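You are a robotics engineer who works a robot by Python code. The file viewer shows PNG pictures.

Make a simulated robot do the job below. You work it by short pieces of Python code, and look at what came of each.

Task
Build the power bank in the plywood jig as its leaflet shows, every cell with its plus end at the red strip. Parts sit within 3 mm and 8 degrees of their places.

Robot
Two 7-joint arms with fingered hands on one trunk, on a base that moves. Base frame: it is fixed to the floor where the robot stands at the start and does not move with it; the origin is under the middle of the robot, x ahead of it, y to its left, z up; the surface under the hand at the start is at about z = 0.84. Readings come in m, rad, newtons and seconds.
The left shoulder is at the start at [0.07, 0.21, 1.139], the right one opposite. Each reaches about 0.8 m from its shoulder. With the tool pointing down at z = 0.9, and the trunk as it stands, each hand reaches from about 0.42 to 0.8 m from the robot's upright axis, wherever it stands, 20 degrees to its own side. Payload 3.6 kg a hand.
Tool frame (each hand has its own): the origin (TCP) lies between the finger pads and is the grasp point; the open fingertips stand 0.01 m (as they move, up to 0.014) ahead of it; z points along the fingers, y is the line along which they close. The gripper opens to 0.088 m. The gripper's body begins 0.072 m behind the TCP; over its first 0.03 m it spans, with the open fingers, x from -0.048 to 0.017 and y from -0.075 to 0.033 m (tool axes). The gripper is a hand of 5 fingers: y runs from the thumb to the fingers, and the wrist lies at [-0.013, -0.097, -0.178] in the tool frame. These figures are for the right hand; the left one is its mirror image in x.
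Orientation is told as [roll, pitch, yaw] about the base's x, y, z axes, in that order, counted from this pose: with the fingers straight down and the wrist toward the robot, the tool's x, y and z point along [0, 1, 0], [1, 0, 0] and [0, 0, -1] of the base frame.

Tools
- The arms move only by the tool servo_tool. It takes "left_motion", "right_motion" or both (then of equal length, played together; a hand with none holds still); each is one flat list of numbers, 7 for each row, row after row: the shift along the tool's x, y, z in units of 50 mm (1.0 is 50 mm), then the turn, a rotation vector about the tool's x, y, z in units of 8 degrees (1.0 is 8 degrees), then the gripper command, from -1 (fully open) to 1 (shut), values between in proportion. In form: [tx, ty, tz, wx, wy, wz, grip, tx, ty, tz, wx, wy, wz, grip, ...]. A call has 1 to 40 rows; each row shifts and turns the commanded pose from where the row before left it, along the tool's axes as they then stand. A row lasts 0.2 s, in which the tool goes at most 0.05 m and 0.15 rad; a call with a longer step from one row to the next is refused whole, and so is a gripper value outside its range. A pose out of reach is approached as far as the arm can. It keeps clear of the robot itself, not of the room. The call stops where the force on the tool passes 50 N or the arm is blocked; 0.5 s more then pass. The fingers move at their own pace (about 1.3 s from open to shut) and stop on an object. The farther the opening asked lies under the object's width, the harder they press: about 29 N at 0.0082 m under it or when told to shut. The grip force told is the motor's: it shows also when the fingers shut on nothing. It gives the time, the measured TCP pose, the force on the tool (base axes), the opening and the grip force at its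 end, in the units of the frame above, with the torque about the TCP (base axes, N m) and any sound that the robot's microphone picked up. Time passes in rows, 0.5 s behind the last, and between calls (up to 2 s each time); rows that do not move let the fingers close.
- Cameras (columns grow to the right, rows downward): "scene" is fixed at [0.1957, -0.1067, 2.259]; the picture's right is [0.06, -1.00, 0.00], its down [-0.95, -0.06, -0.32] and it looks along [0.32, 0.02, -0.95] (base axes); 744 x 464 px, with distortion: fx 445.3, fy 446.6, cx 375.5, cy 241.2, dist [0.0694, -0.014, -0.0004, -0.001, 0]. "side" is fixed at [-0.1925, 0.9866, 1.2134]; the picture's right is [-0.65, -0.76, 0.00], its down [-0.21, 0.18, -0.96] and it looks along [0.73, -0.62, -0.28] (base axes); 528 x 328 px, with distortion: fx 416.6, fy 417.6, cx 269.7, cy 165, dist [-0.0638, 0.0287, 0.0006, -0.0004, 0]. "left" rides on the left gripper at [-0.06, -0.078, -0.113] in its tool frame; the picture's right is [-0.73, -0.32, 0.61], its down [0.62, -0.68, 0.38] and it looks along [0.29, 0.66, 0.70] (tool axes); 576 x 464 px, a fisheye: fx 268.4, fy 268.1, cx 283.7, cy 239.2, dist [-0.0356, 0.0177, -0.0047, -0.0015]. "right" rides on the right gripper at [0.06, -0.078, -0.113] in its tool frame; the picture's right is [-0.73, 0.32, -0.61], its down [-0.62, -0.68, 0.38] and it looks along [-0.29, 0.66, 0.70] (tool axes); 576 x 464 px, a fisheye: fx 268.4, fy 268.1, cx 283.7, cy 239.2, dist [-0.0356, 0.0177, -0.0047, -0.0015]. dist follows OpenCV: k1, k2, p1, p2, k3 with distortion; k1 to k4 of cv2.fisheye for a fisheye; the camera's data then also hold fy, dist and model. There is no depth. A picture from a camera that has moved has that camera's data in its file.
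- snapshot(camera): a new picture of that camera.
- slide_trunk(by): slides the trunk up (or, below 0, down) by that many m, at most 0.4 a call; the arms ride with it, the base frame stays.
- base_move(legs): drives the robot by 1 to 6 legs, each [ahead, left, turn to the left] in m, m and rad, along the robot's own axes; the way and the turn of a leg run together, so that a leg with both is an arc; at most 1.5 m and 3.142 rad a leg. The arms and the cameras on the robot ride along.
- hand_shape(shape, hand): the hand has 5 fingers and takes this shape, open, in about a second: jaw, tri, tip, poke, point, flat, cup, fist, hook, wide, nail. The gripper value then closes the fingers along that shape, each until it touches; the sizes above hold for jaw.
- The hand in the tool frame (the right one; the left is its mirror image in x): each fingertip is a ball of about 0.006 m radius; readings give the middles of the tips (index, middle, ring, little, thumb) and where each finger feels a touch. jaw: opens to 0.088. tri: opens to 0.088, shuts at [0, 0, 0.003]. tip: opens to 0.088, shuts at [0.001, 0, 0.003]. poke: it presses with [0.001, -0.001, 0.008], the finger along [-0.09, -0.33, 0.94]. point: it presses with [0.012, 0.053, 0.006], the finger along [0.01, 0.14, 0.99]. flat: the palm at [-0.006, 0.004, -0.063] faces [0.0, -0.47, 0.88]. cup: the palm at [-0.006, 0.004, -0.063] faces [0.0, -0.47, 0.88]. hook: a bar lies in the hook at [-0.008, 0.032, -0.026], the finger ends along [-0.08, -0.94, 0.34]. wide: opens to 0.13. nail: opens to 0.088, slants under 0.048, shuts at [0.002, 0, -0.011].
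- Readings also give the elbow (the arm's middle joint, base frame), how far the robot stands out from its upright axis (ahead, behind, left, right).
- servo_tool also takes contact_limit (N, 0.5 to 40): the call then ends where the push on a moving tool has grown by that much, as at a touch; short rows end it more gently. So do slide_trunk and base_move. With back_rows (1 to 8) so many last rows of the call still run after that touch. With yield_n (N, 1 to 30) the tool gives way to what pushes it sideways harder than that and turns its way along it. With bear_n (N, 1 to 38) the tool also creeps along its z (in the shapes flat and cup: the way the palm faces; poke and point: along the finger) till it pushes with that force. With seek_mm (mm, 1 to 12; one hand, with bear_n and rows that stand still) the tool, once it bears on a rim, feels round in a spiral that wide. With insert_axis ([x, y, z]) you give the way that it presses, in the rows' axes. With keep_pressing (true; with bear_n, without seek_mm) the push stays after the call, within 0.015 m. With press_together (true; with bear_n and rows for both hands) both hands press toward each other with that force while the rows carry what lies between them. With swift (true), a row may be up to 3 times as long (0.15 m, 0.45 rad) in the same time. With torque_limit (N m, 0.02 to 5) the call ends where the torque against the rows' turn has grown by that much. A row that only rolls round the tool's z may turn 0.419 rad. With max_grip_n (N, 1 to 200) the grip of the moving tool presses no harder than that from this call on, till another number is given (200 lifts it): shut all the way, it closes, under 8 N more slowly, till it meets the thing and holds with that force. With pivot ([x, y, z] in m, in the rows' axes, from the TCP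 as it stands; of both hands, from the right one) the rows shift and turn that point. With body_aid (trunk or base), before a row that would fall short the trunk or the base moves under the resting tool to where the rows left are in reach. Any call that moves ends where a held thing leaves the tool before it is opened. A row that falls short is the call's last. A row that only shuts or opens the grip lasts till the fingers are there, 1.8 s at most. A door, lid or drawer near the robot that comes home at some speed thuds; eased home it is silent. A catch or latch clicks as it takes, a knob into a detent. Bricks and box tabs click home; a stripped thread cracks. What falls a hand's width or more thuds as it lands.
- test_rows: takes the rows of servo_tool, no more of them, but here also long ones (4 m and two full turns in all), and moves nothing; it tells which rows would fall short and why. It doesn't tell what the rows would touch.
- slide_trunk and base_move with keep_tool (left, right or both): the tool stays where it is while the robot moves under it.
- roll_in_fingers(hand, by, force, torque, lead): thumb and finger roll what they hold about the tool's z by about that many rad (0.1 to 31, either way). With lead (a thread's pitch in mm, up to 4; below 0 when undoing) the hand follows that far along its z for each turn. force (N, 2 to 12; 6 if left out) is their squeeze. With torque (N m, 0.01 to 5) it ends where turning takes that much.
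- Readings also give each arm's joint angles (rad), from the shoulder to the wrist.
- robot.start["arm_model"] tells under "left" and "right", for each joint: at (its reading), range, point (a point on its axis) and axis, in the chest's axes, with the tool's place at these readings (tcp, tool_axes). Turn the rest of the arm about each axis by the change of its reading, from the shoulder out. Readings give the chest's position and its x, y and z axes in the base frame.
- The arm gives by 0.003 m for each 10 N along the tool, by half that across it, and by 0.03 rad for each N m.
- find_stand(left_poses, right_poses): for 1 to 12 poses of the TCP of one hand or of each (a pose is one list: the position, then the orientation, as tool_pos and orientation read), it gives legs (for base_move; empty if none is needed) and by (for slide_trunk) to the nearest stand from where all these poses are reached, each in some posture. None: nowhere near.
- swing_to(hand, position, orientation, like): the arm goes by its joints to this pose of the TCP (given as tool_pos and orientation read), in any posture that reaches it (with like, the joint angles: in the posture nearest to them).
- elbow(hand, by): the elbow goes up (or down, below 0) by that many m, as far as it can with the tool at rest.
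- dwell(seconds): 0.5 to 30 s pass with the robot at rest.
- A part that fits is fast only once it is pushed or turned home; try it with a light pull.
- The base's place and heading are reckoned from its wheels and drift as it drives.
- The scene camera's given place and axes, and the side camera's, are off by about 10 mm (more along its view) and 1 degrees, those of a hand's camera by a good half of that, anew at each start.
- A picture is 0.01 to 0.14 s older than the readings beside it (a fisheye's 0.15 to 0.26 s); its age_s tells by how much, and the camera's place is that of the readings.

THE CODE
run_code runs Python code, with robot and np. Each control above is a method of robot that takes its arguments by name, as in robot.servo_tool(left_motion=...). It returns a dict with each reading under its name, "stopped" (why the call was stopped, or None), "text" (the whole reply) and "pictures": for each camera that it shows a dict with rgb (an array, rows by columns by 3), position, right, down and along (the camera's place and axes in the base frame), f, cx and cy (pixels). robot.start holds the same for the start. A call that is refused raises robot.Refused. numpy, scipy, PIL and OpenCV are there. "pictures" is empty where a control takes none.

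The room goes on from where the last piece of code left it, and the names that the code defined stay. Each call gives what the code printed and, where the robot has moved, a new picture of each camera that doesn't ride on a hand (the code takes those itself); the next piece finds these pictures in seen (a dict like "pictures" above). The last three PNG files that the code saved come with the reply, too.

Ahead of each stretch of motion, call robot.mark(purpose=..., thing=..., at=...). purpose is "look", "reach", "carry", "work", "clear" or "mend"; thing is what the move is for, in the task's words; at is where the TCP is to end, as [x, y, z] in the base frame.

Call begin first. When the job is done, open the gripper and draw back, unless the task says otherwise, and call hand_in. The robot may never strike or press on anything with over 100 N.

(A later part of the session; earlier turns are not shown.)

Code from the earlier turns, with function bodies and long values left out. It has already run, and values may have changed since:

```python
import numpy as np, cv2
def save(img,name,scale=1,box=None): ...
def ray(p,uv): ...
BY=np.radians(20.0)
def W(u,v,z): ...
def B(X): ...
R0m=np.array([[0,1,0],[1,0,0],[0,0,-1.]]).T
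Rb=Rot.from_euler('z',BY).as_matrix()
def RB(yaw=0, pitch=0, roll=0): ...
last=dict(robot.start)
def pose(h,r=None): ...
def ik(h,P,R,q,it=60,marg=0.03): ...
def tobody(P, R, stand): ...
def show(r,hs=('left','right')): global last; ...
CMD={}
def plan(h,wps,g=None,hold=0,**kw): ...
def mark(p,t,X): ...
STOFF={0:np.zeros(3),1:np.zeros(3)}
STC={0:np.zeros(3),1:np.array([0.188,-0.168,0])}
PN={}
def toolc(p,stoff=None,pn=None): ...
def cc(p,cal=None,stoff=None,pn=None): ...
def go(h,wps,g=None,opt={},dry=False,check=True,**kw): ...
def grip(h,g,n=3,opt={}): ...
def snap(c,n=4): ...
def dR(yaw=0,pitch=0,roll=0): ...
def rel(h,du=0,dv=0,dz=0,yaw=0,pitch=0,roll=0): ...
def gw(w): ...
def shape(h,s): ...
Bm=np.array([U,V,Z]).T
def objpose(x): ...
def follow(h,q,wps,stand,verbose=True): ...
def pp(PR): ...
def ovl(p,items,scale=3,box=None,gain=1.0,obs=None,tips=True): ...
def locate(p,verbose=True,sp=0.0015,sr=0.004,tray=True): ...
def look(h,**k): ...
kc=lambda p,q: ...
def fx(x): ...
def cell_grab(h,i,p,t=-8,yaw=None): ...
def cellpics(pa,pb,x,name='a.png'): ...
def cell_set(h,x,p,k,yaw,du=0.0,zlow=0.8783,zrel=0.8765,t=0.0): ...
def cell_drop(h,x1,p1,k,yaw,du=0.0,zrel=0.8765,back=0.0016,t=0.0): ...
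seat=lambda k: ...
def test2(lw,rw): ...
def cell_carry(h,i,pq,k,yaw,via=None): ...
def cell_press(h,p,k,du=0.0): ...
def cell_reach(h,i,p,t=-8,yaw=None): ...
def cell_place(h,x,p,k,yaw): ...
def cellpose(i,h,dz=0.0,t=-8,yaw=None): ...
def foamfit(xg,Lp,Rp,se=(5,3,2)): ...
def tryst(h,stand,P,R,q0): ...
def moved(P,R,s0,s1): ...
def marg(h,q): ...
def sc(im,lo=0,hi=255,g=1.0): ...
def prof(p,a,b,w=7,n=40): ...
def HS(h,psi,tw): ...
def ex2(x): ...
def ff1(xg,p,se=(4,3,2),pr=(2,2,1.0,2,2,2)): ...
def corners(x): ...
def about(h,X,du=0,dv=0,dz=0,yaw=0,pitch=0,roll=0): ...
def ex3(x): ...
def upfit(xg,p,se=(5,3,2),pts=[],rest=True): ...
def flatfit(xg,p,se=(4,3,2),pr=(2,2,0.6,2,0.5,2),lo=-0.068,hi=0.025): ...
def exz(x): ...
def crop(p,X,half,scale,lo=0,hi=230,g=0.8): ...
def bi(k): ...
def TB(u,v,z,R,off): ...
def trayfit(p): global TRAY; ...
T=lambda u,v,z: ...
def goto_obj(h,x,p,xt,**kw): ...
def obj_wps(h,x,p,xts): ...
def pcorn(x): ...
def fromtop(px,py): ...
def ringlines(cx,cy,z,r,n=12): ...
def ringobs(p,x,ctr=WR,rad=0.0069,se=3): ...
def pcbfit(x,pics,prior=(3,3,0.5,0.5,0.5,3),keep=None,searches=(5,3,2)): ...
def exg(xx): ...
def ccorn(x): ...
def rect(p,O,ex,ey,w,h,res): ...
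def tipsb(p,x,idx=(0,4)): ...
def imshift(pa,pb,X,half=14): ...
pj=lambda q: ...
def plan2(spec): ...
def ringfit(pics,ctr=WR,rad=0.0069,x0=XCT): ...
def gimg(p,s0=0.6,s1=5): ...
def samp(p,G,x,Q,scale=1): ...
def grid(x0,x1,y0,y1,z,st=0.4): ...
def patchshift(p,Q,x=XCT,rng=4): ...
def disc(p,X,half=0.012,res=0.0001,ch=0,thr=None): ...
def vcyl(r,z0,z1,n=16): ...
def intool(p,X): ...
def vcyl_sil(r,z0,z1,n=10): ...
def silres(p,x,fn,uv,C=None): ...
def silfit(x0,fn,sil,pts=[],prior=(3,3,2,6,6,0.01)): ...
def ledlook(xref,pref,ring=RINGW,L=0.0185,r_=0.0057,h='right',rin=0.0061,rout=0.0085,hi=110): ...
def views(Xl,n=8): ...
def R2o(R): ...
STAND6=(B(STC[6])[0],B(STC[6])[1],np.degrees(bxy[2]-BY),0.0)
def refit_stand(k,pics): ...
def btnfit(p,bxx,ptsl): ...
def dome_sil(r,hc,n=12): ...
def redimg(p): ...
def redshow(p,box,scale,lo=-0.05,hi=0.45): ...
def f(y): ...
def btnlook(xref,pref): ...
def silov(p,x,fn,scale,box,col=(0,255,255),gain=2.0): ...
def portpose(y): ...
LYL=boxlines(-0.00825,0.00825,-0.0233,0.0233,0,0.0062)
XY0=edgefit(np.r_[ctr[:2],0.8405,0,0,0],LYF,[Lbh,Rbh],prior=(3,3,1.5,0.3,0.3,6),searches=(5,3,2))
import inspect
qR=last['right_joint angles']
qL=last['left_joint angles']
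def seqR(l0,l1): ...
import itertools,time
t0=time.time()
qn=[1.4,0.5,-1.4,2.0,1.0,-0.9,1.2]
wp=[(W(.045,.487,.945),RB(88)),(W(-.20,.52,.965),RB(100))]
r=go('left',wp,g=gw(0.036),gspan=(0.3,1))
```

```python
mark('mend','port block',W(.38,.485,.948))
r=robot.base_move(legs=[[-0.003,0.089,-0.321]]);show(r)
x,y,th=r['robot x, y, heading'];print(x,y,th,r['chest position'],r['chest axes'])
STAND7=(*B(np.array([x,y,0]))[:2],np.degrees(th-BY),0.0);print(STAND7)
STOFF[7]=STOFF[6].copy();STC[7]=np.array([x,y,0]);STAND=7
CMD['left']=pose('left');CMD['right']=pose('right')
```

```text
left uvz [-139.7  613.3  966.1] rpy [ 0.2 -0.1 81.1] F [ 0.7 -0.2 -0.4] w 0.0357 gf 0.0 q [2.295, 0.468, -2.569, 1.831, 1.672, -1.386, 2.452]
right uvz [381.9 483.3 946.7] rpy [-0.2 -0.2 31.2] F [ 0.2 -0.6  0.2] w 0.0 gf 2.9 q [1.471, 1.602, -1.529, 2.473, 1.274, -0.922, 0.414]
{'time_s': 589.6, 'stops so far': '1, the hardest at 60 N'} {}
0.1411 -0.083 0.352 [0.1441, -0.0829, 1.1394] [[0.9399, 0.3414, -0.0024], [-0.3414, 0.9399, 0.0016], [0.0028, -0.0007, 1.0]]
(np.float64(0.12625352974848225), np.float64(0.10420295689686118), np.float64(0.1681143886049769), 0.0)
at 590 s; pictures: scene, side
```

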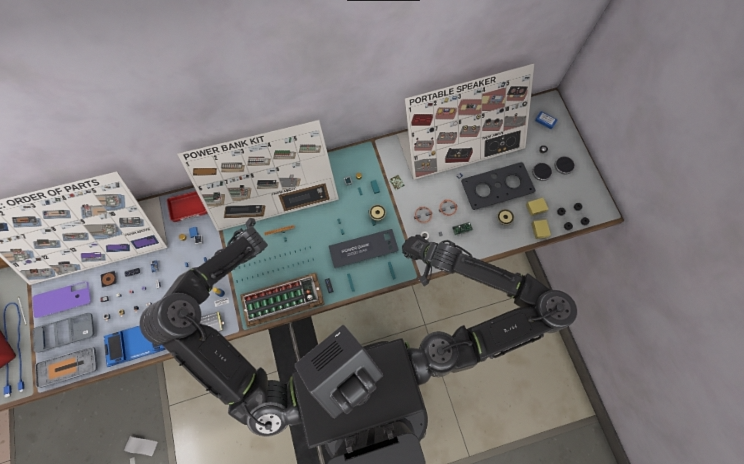

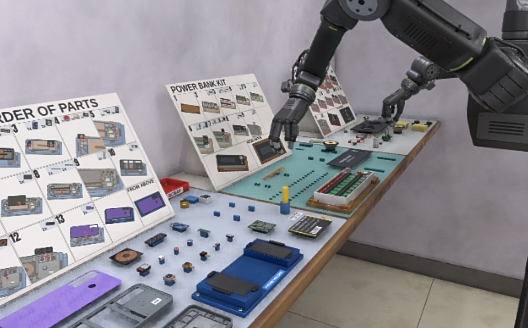

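```python
pR=look('right',sp=0.005,sr=0.01);pL=look('left',sp=0.005,sr=0.01,tray=False)
save(sc(pL['rgb'],0,230,0.8),'l.png',2);save(sc(pR['rgb'],0,230,0.8),'r.png',2)
def tst(h,wps,**k):
    rows,poses,g1=plan(h,wps,**k);r=robot.test_rows(**{h+'_motion':rows});print(len(poses),r['text'].split('\n')[0][:420]);return r
for l0 in (-15,-20,-25):
    tst('right',[(W(.19,.49,.915),RB(15,5)),(W(.109,.4896,.875),RB(2,l0)),(W(.109,.4896,.847),RB(2,l0)),(W(.122,.49,.853),RB(2,52))])
tst('left',[(W(-.265,.762,.90),RB(87)),(W(-.265,.762,.858),RB(87)),(W(-.265,.762,.90),RB(87))])
```

```text
right 422 pts 93 ridge 27 med 0.13 corr [-1.   3.7  1. ] [-0.03 -0.07  0.09] sd [0.4 0.4 0.7] tool [378.4 483.2 949.1] [31.36 -0.29 -0.29]
left 423 pts 6 ridge 0 med None corr [-3.   1.7 -0.3] [-0.51 -0.25  0.09] sd [0.8 0.8 1.4] tool [-141.5  610.7  966.5] [81.31  0.4   0.01]
21 right hand would fall short: row 2, 3, 4, 5, 7, 8, 9, 10 (row 2: joint 4 at its end (1 is at the shoulder); short by 0.012 m and 0.017 rad; another posture of the arm reaches the last pose; with body_aid the robot looks for a place from which the rows are in reach)
22 right hand would fall short: row 2, 3, 4, 5, 7, 8, 9, 10, 11 (row 2: joint 4 at its end (1 is at the shoulder); short by 0.012 m and 0.017 rad; another posture of the arm reaches the last pose; with body_aid the robot looks for a place from which the rows are in reach)
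24 right hand would fall short: row 2, 3, 4, 5, 7, 8, 9, 10, 11, 24 (row 2: joint 4 at its end (1 is at the shoulder); short by 0.012 m and 0.017 rad; another posture of the arm reaches the last pose; with body_aid the robot looks for a place from which the rows are in reach)
10 every row is in reach
at 590 s; pictures: scene, side, l.png, r.png
```

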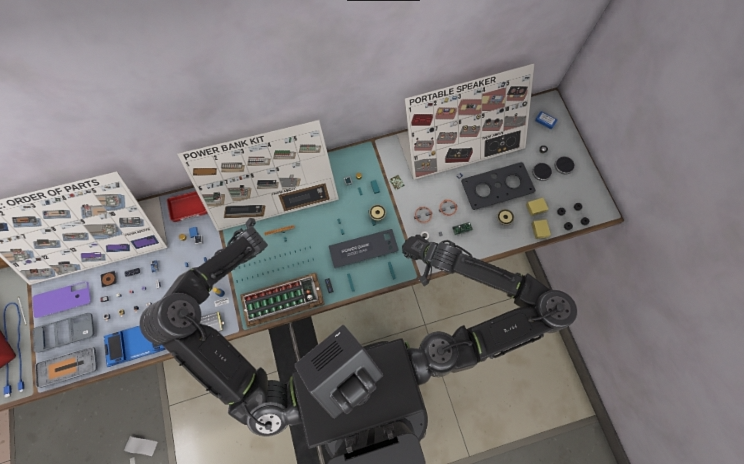

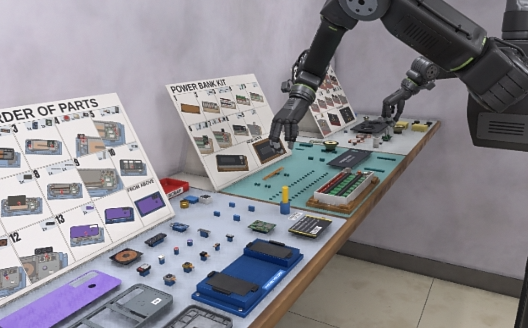

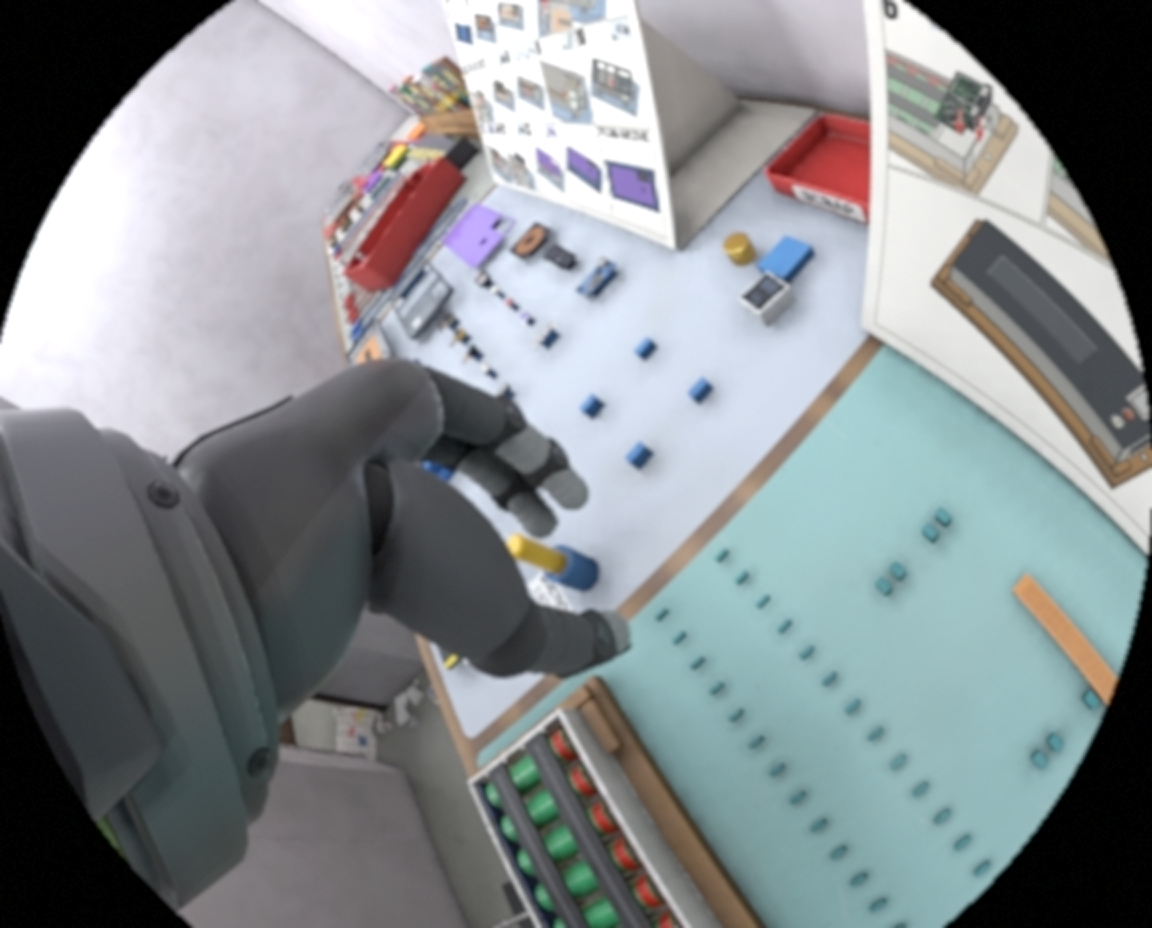

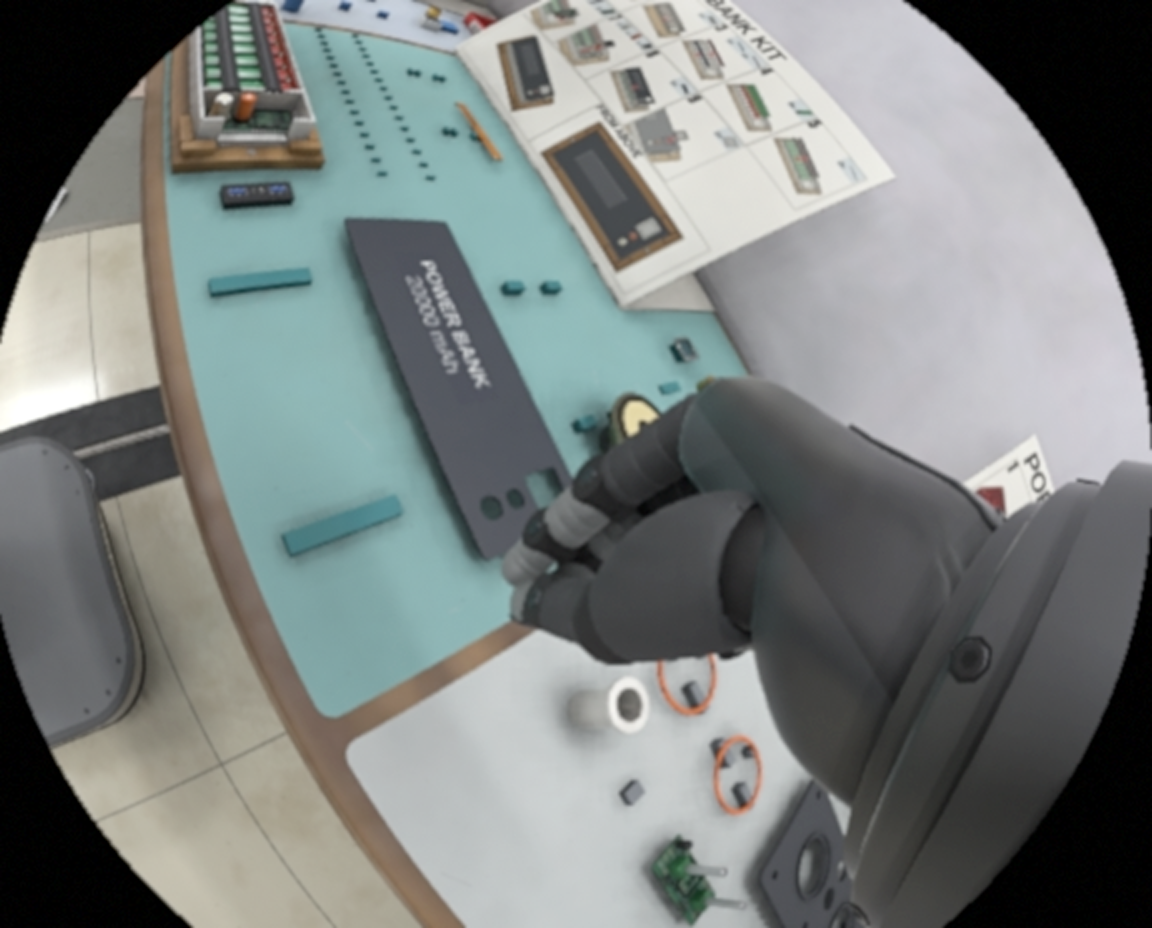

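```python
STOFF[7]=refit_stand(7,[pR]);print(STOFF[7])
PN.pop(pR['id'],None);pR=locate(pR,sp=0.002)
for l0,l1 in ((-15,50),(-20,50),(-25,48)):
  for via in ([(W(.27,.55,.91),RB(30,10)),(W(.14,.53,.895),RB(12,0))],[(W(.25,.56,.905),RB(25,10))]):
    print(l0,l1,end=' ');tst('right',via+[(W(.109,.4896,.872),RB(2,l0)),(W(.109,.4896,.847),RB(2,l0)),(W(.122,.49,.853),RB(2,l1))])
```

```text
[-0.00112632  0.00043802  0.00259584]
right 422 pts 93 ridge 27 med 0.15 corr [0.1 0.  0.8] [-0.01 -0.06  0.01] sd [0.3 0.3 0.6] tool [378.4 483.2 948.9] [31.36 -0.3  -0.28]
-15 50 22 every row is in reach
-15 50 21 every row is in reach
-20 50 23 every row is in reach
-20 50 22 every row is in reach
-25 48 24 right hand would fall short: row 12 (row 12: the arm would meet the robot's body; short by 0.007 m and 0.07 rad; another posture of the arm reaches the last pose; with body_aid the robot looks for a place from which the rows are in reach)
-25 48 23 right hand would fall short: row 11 (row 11: the arm would meet the robot's body; short by 0.014 m and 0.052 rad; another posture of the arm reaches the last pose; with body_aid the robot looks for a place from which the rows are in reach)
at 590 s; pictures: scene, side
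```

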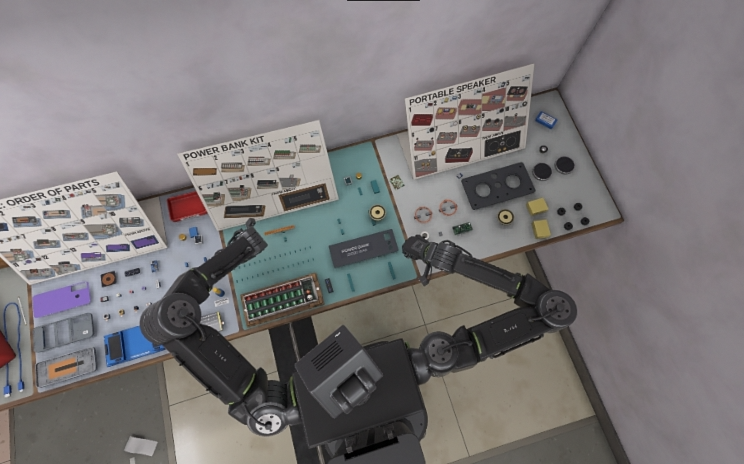

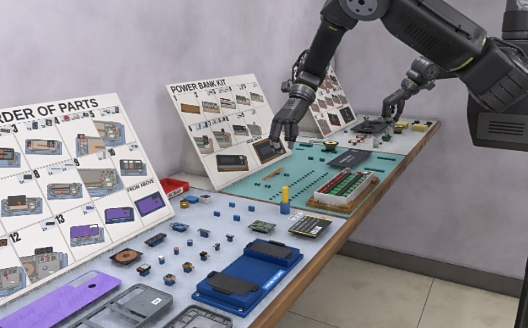

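```python
mark('mend','port block',W(.109,.4896,.866))
shape('right','tip')
wp=[(W(.25,.56,.908),RB(25,10)),(W(.115,.495,.885),RB(3,-15)),(W(.1085,.4896,.866),RB(2,-20))]
r=go('right',wp,g=gw(0.060),gspan=(0,0.8),hold=1)
pR=look('right');Pa=pR
print(pR['tips'])
im,box=crop(pR,W(.112,.49,.85),110,4);
save(ovl(pR,[(objpose(XY0),LYL,(0,255,255))],4,box,1.3),'a.png',1)
print(XY0,tipsb(pR,XY0))
```

```text
right uvz [380.5 483.7 946.8] rpy [-0.3 -0.2 31.3] F [ 0.2 -0.3 -0.3] w 0.0789 gf 0.1 q [1.471, 1.602, -1.529, 2.473, 1.274, -0.922, 0.414]
{'time_s': 590.5, 'stops so far': '1, the hardest at 60 N'} {}
  tips [[0.0023, 0.0457, 0.0034], [-0.0073, -0.0049, -0.0377], [-0.02, -0.006, -0.0473], [-0.0306, -0.0061, -0.0542], [0.0001, -0.048, 0.0023]]
right uvz [107.8 488.7 865.4] rpy [ -0.3 -20.1   2. ] F [ 1.   0.2 -0.1] w 0.0718 gf 0.0 q [2.103, -0.353, -2.424, 2.297, 0.768, -1.417, 2.889]
{'time_s': 594.8, "right joints allow a turn about the tool's z of": [0.0, 0.0], 'stops so far': '1, the hardest at 60 N'} {}
  err mm [-0.7 -0.9 -0.6] deg [ 0.12 -0.27 -0.1 ]
right 424 pts 94 ridge 108 med 0.09 corr [ 0.2  0.3 -0.6] [ 0.08 -0.05 -0.  ] sd [0.2 0.2 0.2] tool [105.6 487.8 865.7] [  2.02 -20.11  -0.24]
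[[ 0.0008  0.0372  0.0054]
 [-0.008  -0.0025 -0.0404]
 [-0.0207 -0.006  -0.0464]
 [-0.0305 -0.0072 -0.0519]
 [ 0.0002 -0.0364  0.0023]]
[ 0.11195058  0.48958678  0.84187628 -0.04664956 -0.02992444  1.9277805 ] [array([-7.2, 35.2, 31.5]), array([ -6.5, -35. ,   9.1])]
at 595 s; pictures: scene, side, a.png
```

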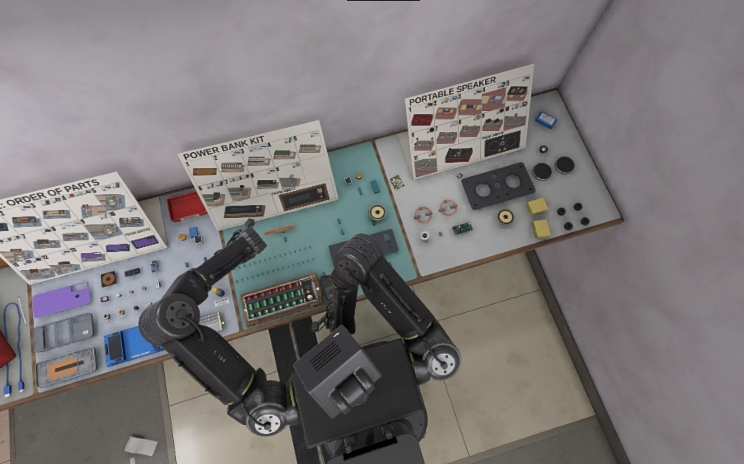

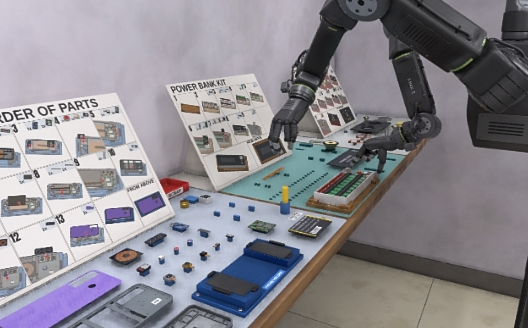

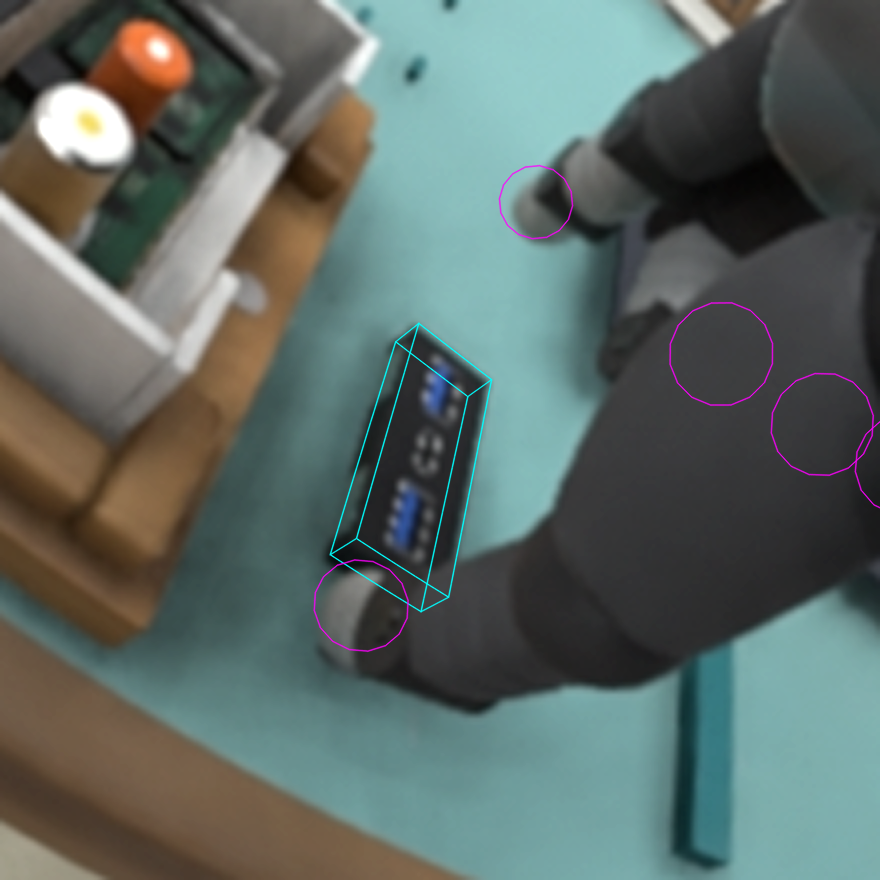

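```python
P,R=toolc(pR)
print('tool axes in bench',[np.round(B(R[:,k]),3) for k in range(3)])
print('tips',[np.round(B(P+R@t)*1000,1) for t in pR['tips']])
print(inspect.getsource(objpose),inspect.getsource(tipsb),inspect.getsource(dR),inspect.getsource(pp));print(Rb,Bm,R0m)
print('cam',B(cc(pR)['position']))
save(sc(pR['rgb'],0,230,0.8),'r.png',2)
```

```text
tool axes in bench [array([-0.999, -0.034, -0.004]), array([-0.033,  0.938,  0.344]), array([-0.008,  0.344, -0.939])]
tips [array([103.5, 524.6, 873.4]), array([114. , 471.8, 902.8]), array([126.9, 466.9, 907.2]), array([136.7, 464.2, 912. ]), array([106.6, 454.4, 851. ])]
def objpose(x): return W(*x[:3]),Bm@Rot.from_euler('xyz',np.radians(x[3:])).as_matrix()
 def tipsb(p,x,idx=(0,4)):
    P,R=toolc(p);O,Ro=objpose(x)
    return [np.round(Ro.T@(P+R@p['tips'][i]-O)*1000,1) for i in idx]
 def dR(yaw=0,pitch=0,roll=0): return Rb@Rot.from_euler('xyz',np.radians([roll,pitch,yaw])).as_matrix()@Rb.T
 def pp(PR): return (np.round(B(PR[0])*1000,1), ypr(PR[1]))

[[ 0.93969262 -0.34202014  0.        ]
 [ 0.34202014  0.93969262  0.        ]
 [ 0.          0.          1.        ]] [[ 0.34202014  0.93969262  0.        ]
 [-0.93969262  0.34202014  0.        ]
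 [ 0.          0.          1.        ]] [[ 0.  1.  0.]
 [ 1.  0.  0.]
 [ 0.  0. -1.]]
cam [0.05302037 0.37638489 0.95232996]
at 595 s; pictures: r.png
```

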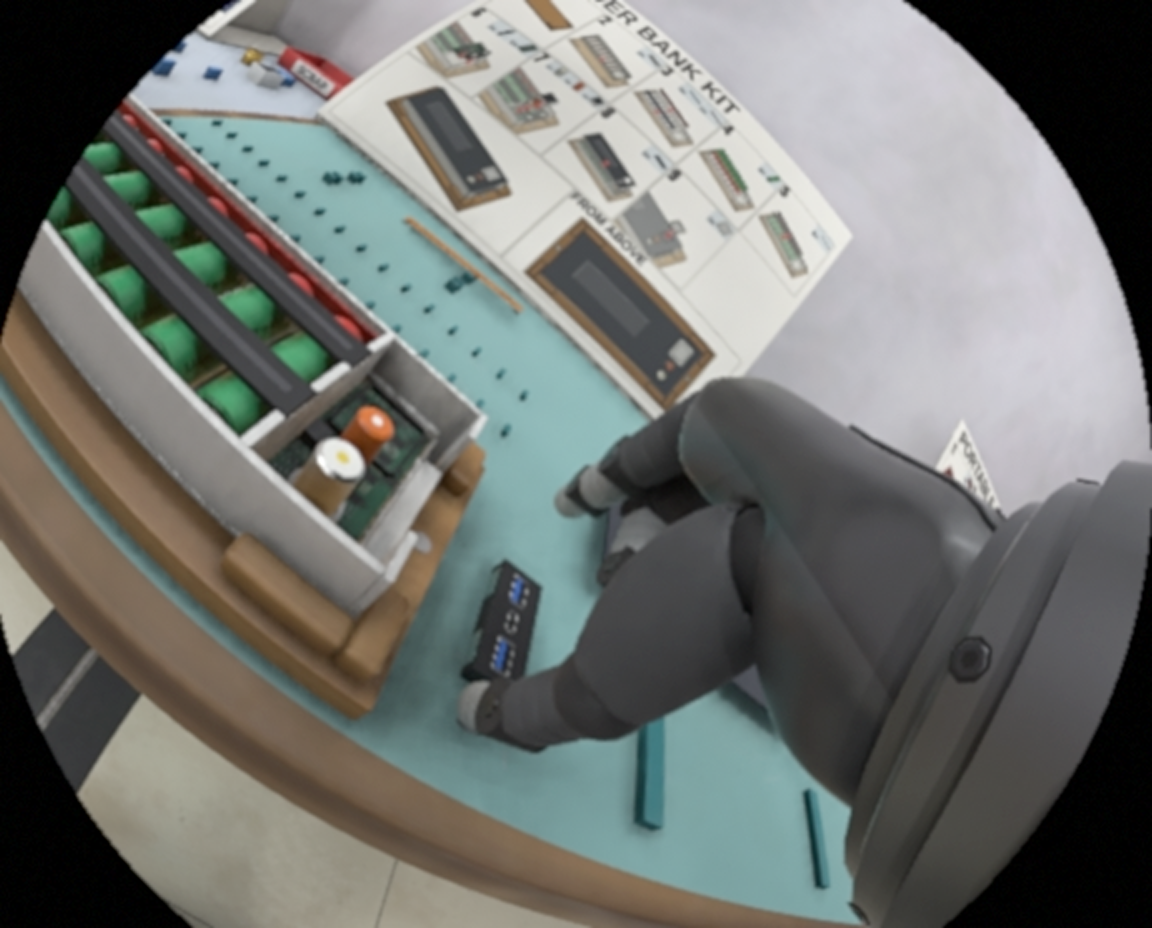

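```python
for l0,l1 in ((-20,52),(-25,52),(-30,52),(-35,52),(-40,52)):
    print(l0,l1,end=' ');tst('right',[(W(.109,.4896,.868),RB(2,0,l0)),(W(.109,.4896,.847),RB(2,0,l0)),(W(.122,.49,.853),RB(2,0,l1)),(W(.14,.49,.89),RB(2,0,l1-10))])
for l0 in (-25,-35):
    R=RB(2,0,l0);P=W(.109,.4896,.851)
    print(l0,[np.round(B(R[:,k]),2) for k in range(3)],'cam',np.round(B(P+R@[.06,-.078,-.113])*1000),'wrist',np.round(B(P+R@[-.013,-.097,-.178])*1000))
```

```text
-20 52 18 every row is in reach
-25 52 19 every row is in reach
-30 52 21 every row is in reach
-35 52 22 right hand would fall short: row 7 (row 7: the arm would meet the robot's body; short by 0.005 m and 0.052 rad; another posture of the arm reaches the last pose; with body_aid the robot looks for a place from which the rows are in reach)
-40 52 23 right hand would fall short: row 6, 7 (row 6: the arm would meet the robot's body; short by 0.003 m and 0.122 rad; another posture of the arm reaches the last pose; with body_aid the robot looks for a place from which the rows are in reach)
-25 [array([-0.91, -0.03, -0.42]), array([-0.03,  1.  , -0.  ]), array([ 0.42,  0.01, -0.91])] cam [ 10. 408. 928.] wrist [  49.  390. 1018.]
-35 [array([-0.82, -0.03, -0.57]), array([-0.03,  1.  ,  0.  ]), array([ 0.57,  0.02, -0.82])] cam [ -2. 408. 909.] wrist [  21.  389. 1004.]
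at 596 s; pictures: scene, side
```

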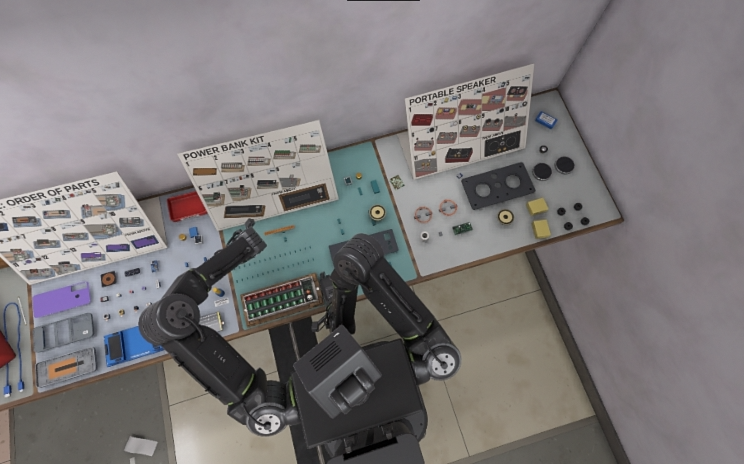

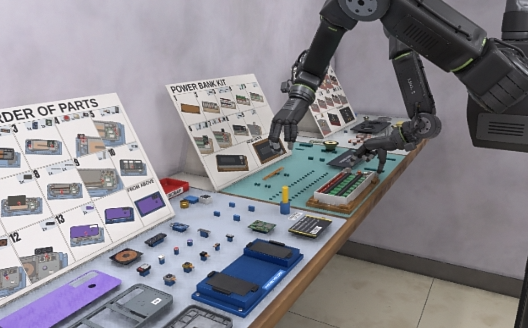

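```python
mark('mend','port block',W(.1072,.4902,.858))
wp=[(W(.1072,.4902,.866),RB(2,-4,-26)),(W(.1072,.4902,.858),RB(2,-2.3,-30))]
r=go('right',wp,g=gw(0.056),hold=1,blend=0.004)
pR=look('right');Pa=pR
def realtips(p,x,off=-0.0023):
    P,R=toolc(p);O,Ro=objpose(x)
    return [np.round(Ro.T@(P+R@(p['tips'][i]+[off,0,0])-O)*1000,1) for i in (0,4)]
im,box=crop(pR,W(.112,.49,.85),90,5);
save(ovl(pR,[(objpose(XY0),LYL,(0,255,255))],5,box,1.5),'a.png',1)
print(pR['tips'][[0,4]],realtips(pR,XY0))
```

```text
right uvz [105.1 489.6 858.7] rpy [-30.1  -2.6   2.2] F [-0.6  0.   0.8] w 0.0587 gf 0.1 q [2.016, -0.367, -2.274, 1.93, 1.353, -1.419, 2.07]
{'time_s': 598.2, "right joints allow a turn about the tool's z of": [0.0, -2.793], 'stops so far': '1, the hardest at 60 N'} {}
  err mm [-2.1 -0.6  0.7] deg [ 0.34 -0.13  0.17]
right 425 pts 77 ridge 108 med 0.07 corr [ 0.9 -1.  -0.4] [ 0.7   0.14 -0.03] sd [0.2 0.1 0.2] tool [103.2 488.8 859.2] [  2.11  -2.74 -29.36]
[[ 0.0002  0.0343  0.0047]
 [-0.0003 -0.0338  0.0028]] [array([-4.8, 33.9, 16. ]), array([ -5.1, -34.2,  14.6])]
at 598 s; pictures: scene, side, a.png
```

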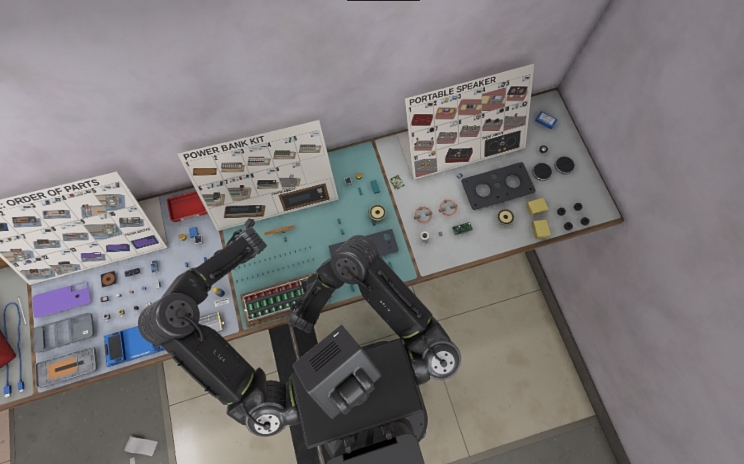

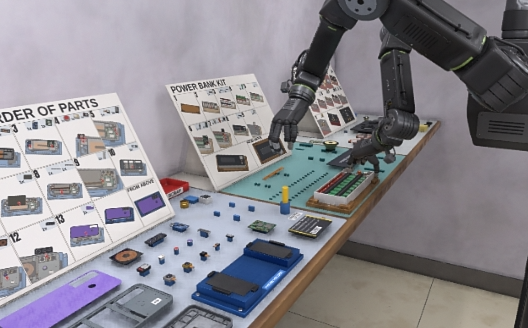

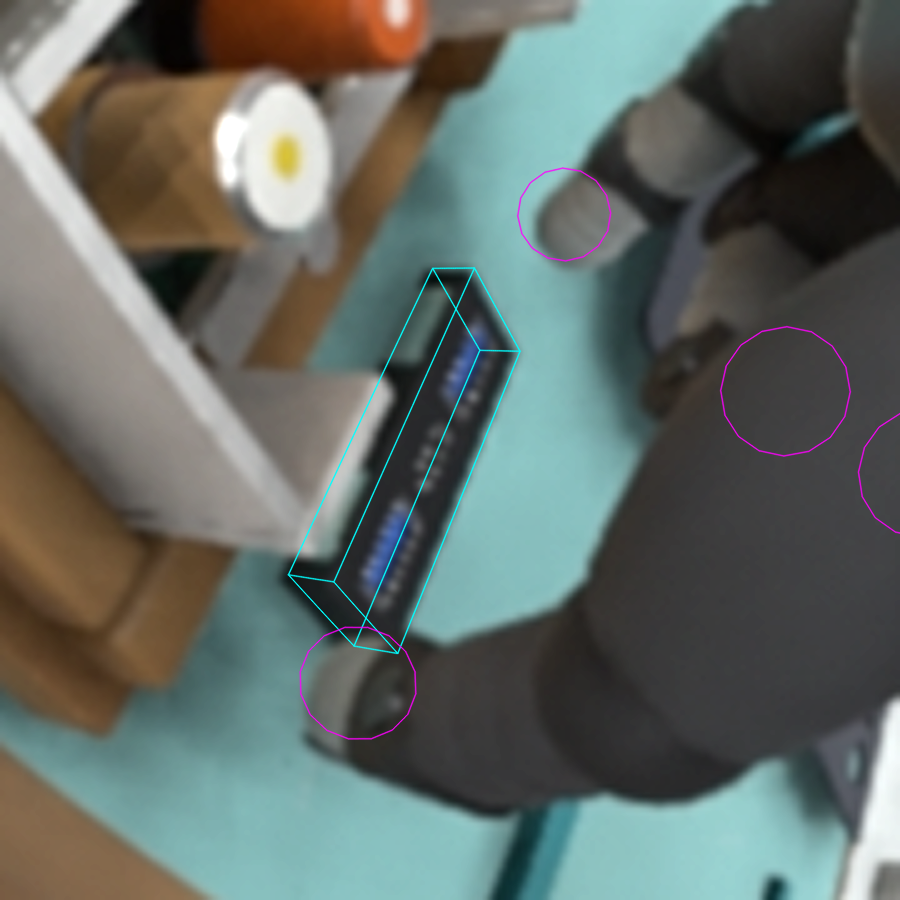

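```python
wp=[rel('right',0.0017,0,-0.004,pitch=1.0),rel('right',0.0017,0,-0.012,pitch=1.0)]
mark('mend','port block',wp[-1][0])
r=go('right',wp,step=0.003,blend=0.001,opt=dict(contact_limit=2.0))
pR=look('right');Pb=pR
im,box=crop(pR,W(.112,.49,.85),90,5);
save(ovl(pR,[(objpose(XY0),LYL,(0,255,255))],5,box,1.5),'a.png',1)
print(pR['tips'][[0,4]],realtips(pR,XY0))
```

```text
STOPPED stopped in row 6 (right hand): the force on the tool changed by as much as was asked; the commanded pose now lies on the row's line, as far along as the tool got
right uvz [107.7 490.7 851.6] rpy [-29.9  -1.6   2.1] F [ 0.8  0.  -0.2] w 0.0585 gf 0.0 q [1.995, -0.361, -2.29, 1.923, 1.342, -1.405, 2.063]
{'time_s': 599.9, "right joints allow a turn about the tool's z of": [0.0, -2.793], 'stops so far': '1, the hardest at 60 N', 'stopped in row 6 (right hand)': "the force on the tool changed by as much as was asked; the commanded pose now lies on the row's line, as far along as the tool got"} {'right_touch': [None, None, None, None, [0.0023, -0.0387, 0.0102]]}
  err mm [-1.2  0.5  5.6] deg [0.3  0.07 0.12]
right 426 pts 76 ridge 102 med 0.08 corr [ 1.3 -0.2 -2.3] [-0.05 -0.   -0.06] sd [0.2 0.1 0.1] tool [105.1 489.6 850. ] [  2.13  -1.62 -29.92]
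[[ 0.0002  0.0343  0.0047]
 [ 0.     -0.0356  0.003 ]] [array([-2.8, 34.6,  6.1]), array([ -3.3, -35.3,   5.7])]
at 600 s; pictures: scene, side, a.png
```

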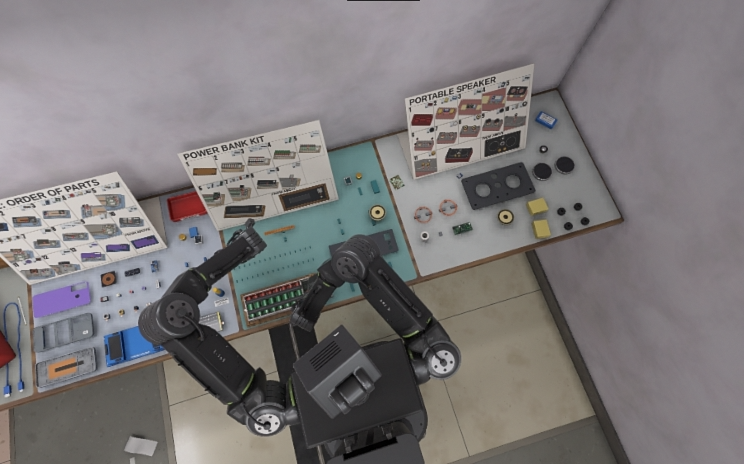

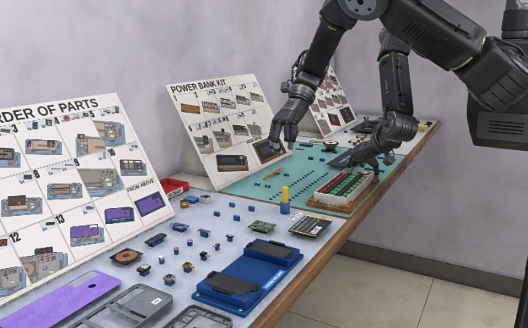

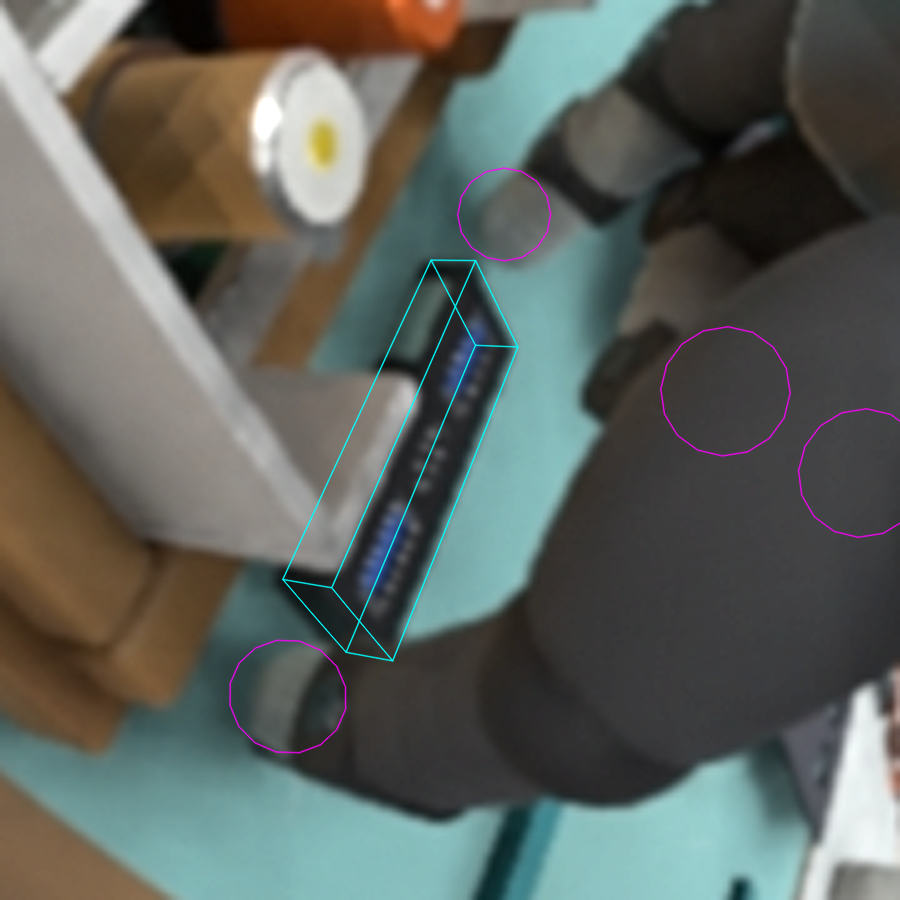

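```python
mark('mend','port block',CMD['right'][0])
r=go('right',[rel('right',0,0,-0.0006,pitch=0.6)],g=gw(0.046),nmin=3,opt=dict(max_grip_n=3.5))
r=grip('right',1.0,3,dict(max_grip_n=3.5))
pR=look('right');Pc_=pR
im,box=crop(pR,W(.112,.49,.85),90,5);
save(ovl(pR,[(objpose(XY0),LYL,(0,255,255))],5,box,1.5),'a.png',1)
print(pR['tips'][[0,4]],realtips(pR,XY0))
```

```text
right uvz [106.4 489.9 850.9] rpy [-30.   -1.    2.1] F [0.1 0.5 1.9] w 0.0466 gf 0.1 q [1.99, -0.354, -2.29, 1.92, 1.346, -1.398, 2.049]
{'time_s': 601.5, "right joints allow a turn about the tool's z of": [0.0, -2.793], 'stops so far': '1, the hardest at 60 N'} {'right_touch': [None, None, None, None, [0.0021, -0.0324, 0.0093]]}
  err mm [-1.4 -0.8 -0.1] deg [-0.03 -0.14 -0.  ]
right uvz [108.1 490.9 850.4] rpy [-30.   -1.    2.1] F [-0.8  0.7  2.3] w 0.0429 gf 3.9 q [1.99, -0.353, -2.29, 1.922, 1.346, -1.398, 2.049]
{'time_s': 602.5, "right joints allow a turn about the tool's z of": [0.0, -2.793], 'stops so far': '1, the hardest at 60 N'} {'left_mean force': [0.14, -0.09, -0.1], 'right_mean force': [-0.08, 0.13, 1.83], 'right_touch': [[-0.0002, 0.0237, 0.004], None, None, None, [-0.0001, -0.0263, 0.005]]}
  tips [[-0.0006, 0.0277, 0.0036], [-0.0066, -0.0033, -0.0458], [-0.021, -0.0057, -0.0515], [-0.0314, -0.0066, -0.055], [-0.0011, -0.0288, 0.0023]]
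right 427 pts 75 ridge 103 med 0.07 corr [ 0.7 -0.3 -0.5] [ 0.06 -0.08 -0.03] sd [0.2 0.1 0.1] tool [106.  489.6 849.5] [  2.15  -0.92 -29.92]
[[-0.0006  0.0277  0.0036]
 [-0.0011 -0.0288  0.0023]] [array([-1.7, 27.9,  6.4]), array([ -1.7, -28.6,   6.8])]
at 603 s; pictures: scene, side, a.png
```

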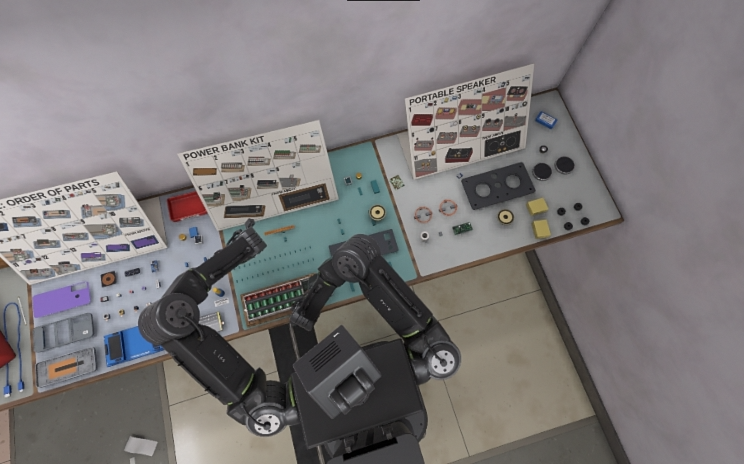

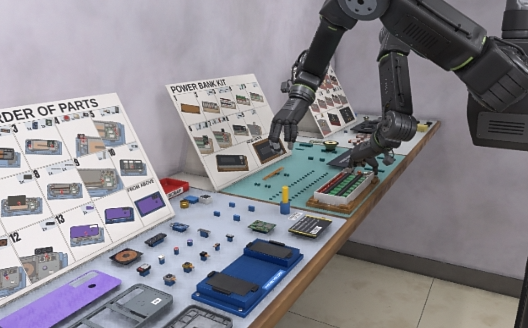

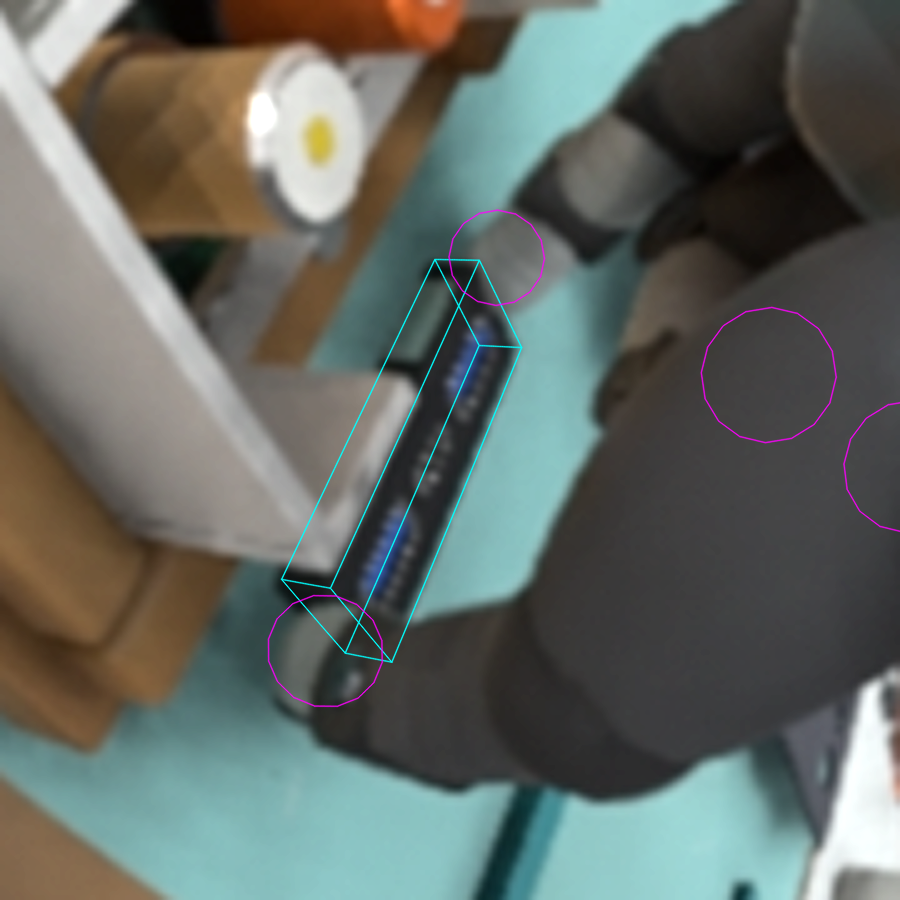

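```python
P,R=toolc(pR);c=cc(pR)
def ray_tool(uv):
    o,d=ray(c,np.array(uv,float)) if isinstance(ray(c,np.array(uv,float)),tuple) else (c['position'],ray(c,np.array(uv,float)))
    return R.T@(o-P),R.T@np.ravel(d)
for name,(x,y) in dict(knuckle=(625,385),extreme=(592,410),mid=(665,300)).items():
    uv=((x+0.5)/5-0.5+box[0],(y+0.5)/5-0.5+box[1]);o,d=ray_tool(uv)
    for xt in (-0.008,-0.022,-0.035):
        print(name,np.round((o+d*(xt-o[0])/d[0])*1000,1),end='  ')
    print()
save(sc(pR['rgb'],0,200,0.6),'r.png',2)
pSd=snap('side');im,b2=crop(pSd,W(.112,.49,.88),60,8,0,200,0.6);save(im,'a.png',1)
```

```text
knuckle [ -8.    4.2 -22.5]  knuckle [-22.   21.1  -1.3]  knuckle [-35.   36.8  18.4]  
extreme [ -8.    2.2 -18.2]  extreme [-22.   18.7   3.9]  extreme [-35.   34.   24.5]  
mid [ -8.   15.3 -24.3]  mid [-22.   34.6  -3.6]  mid [-35.   52.5  15.7]
at 603 s; pictures: r.png, a.png
```

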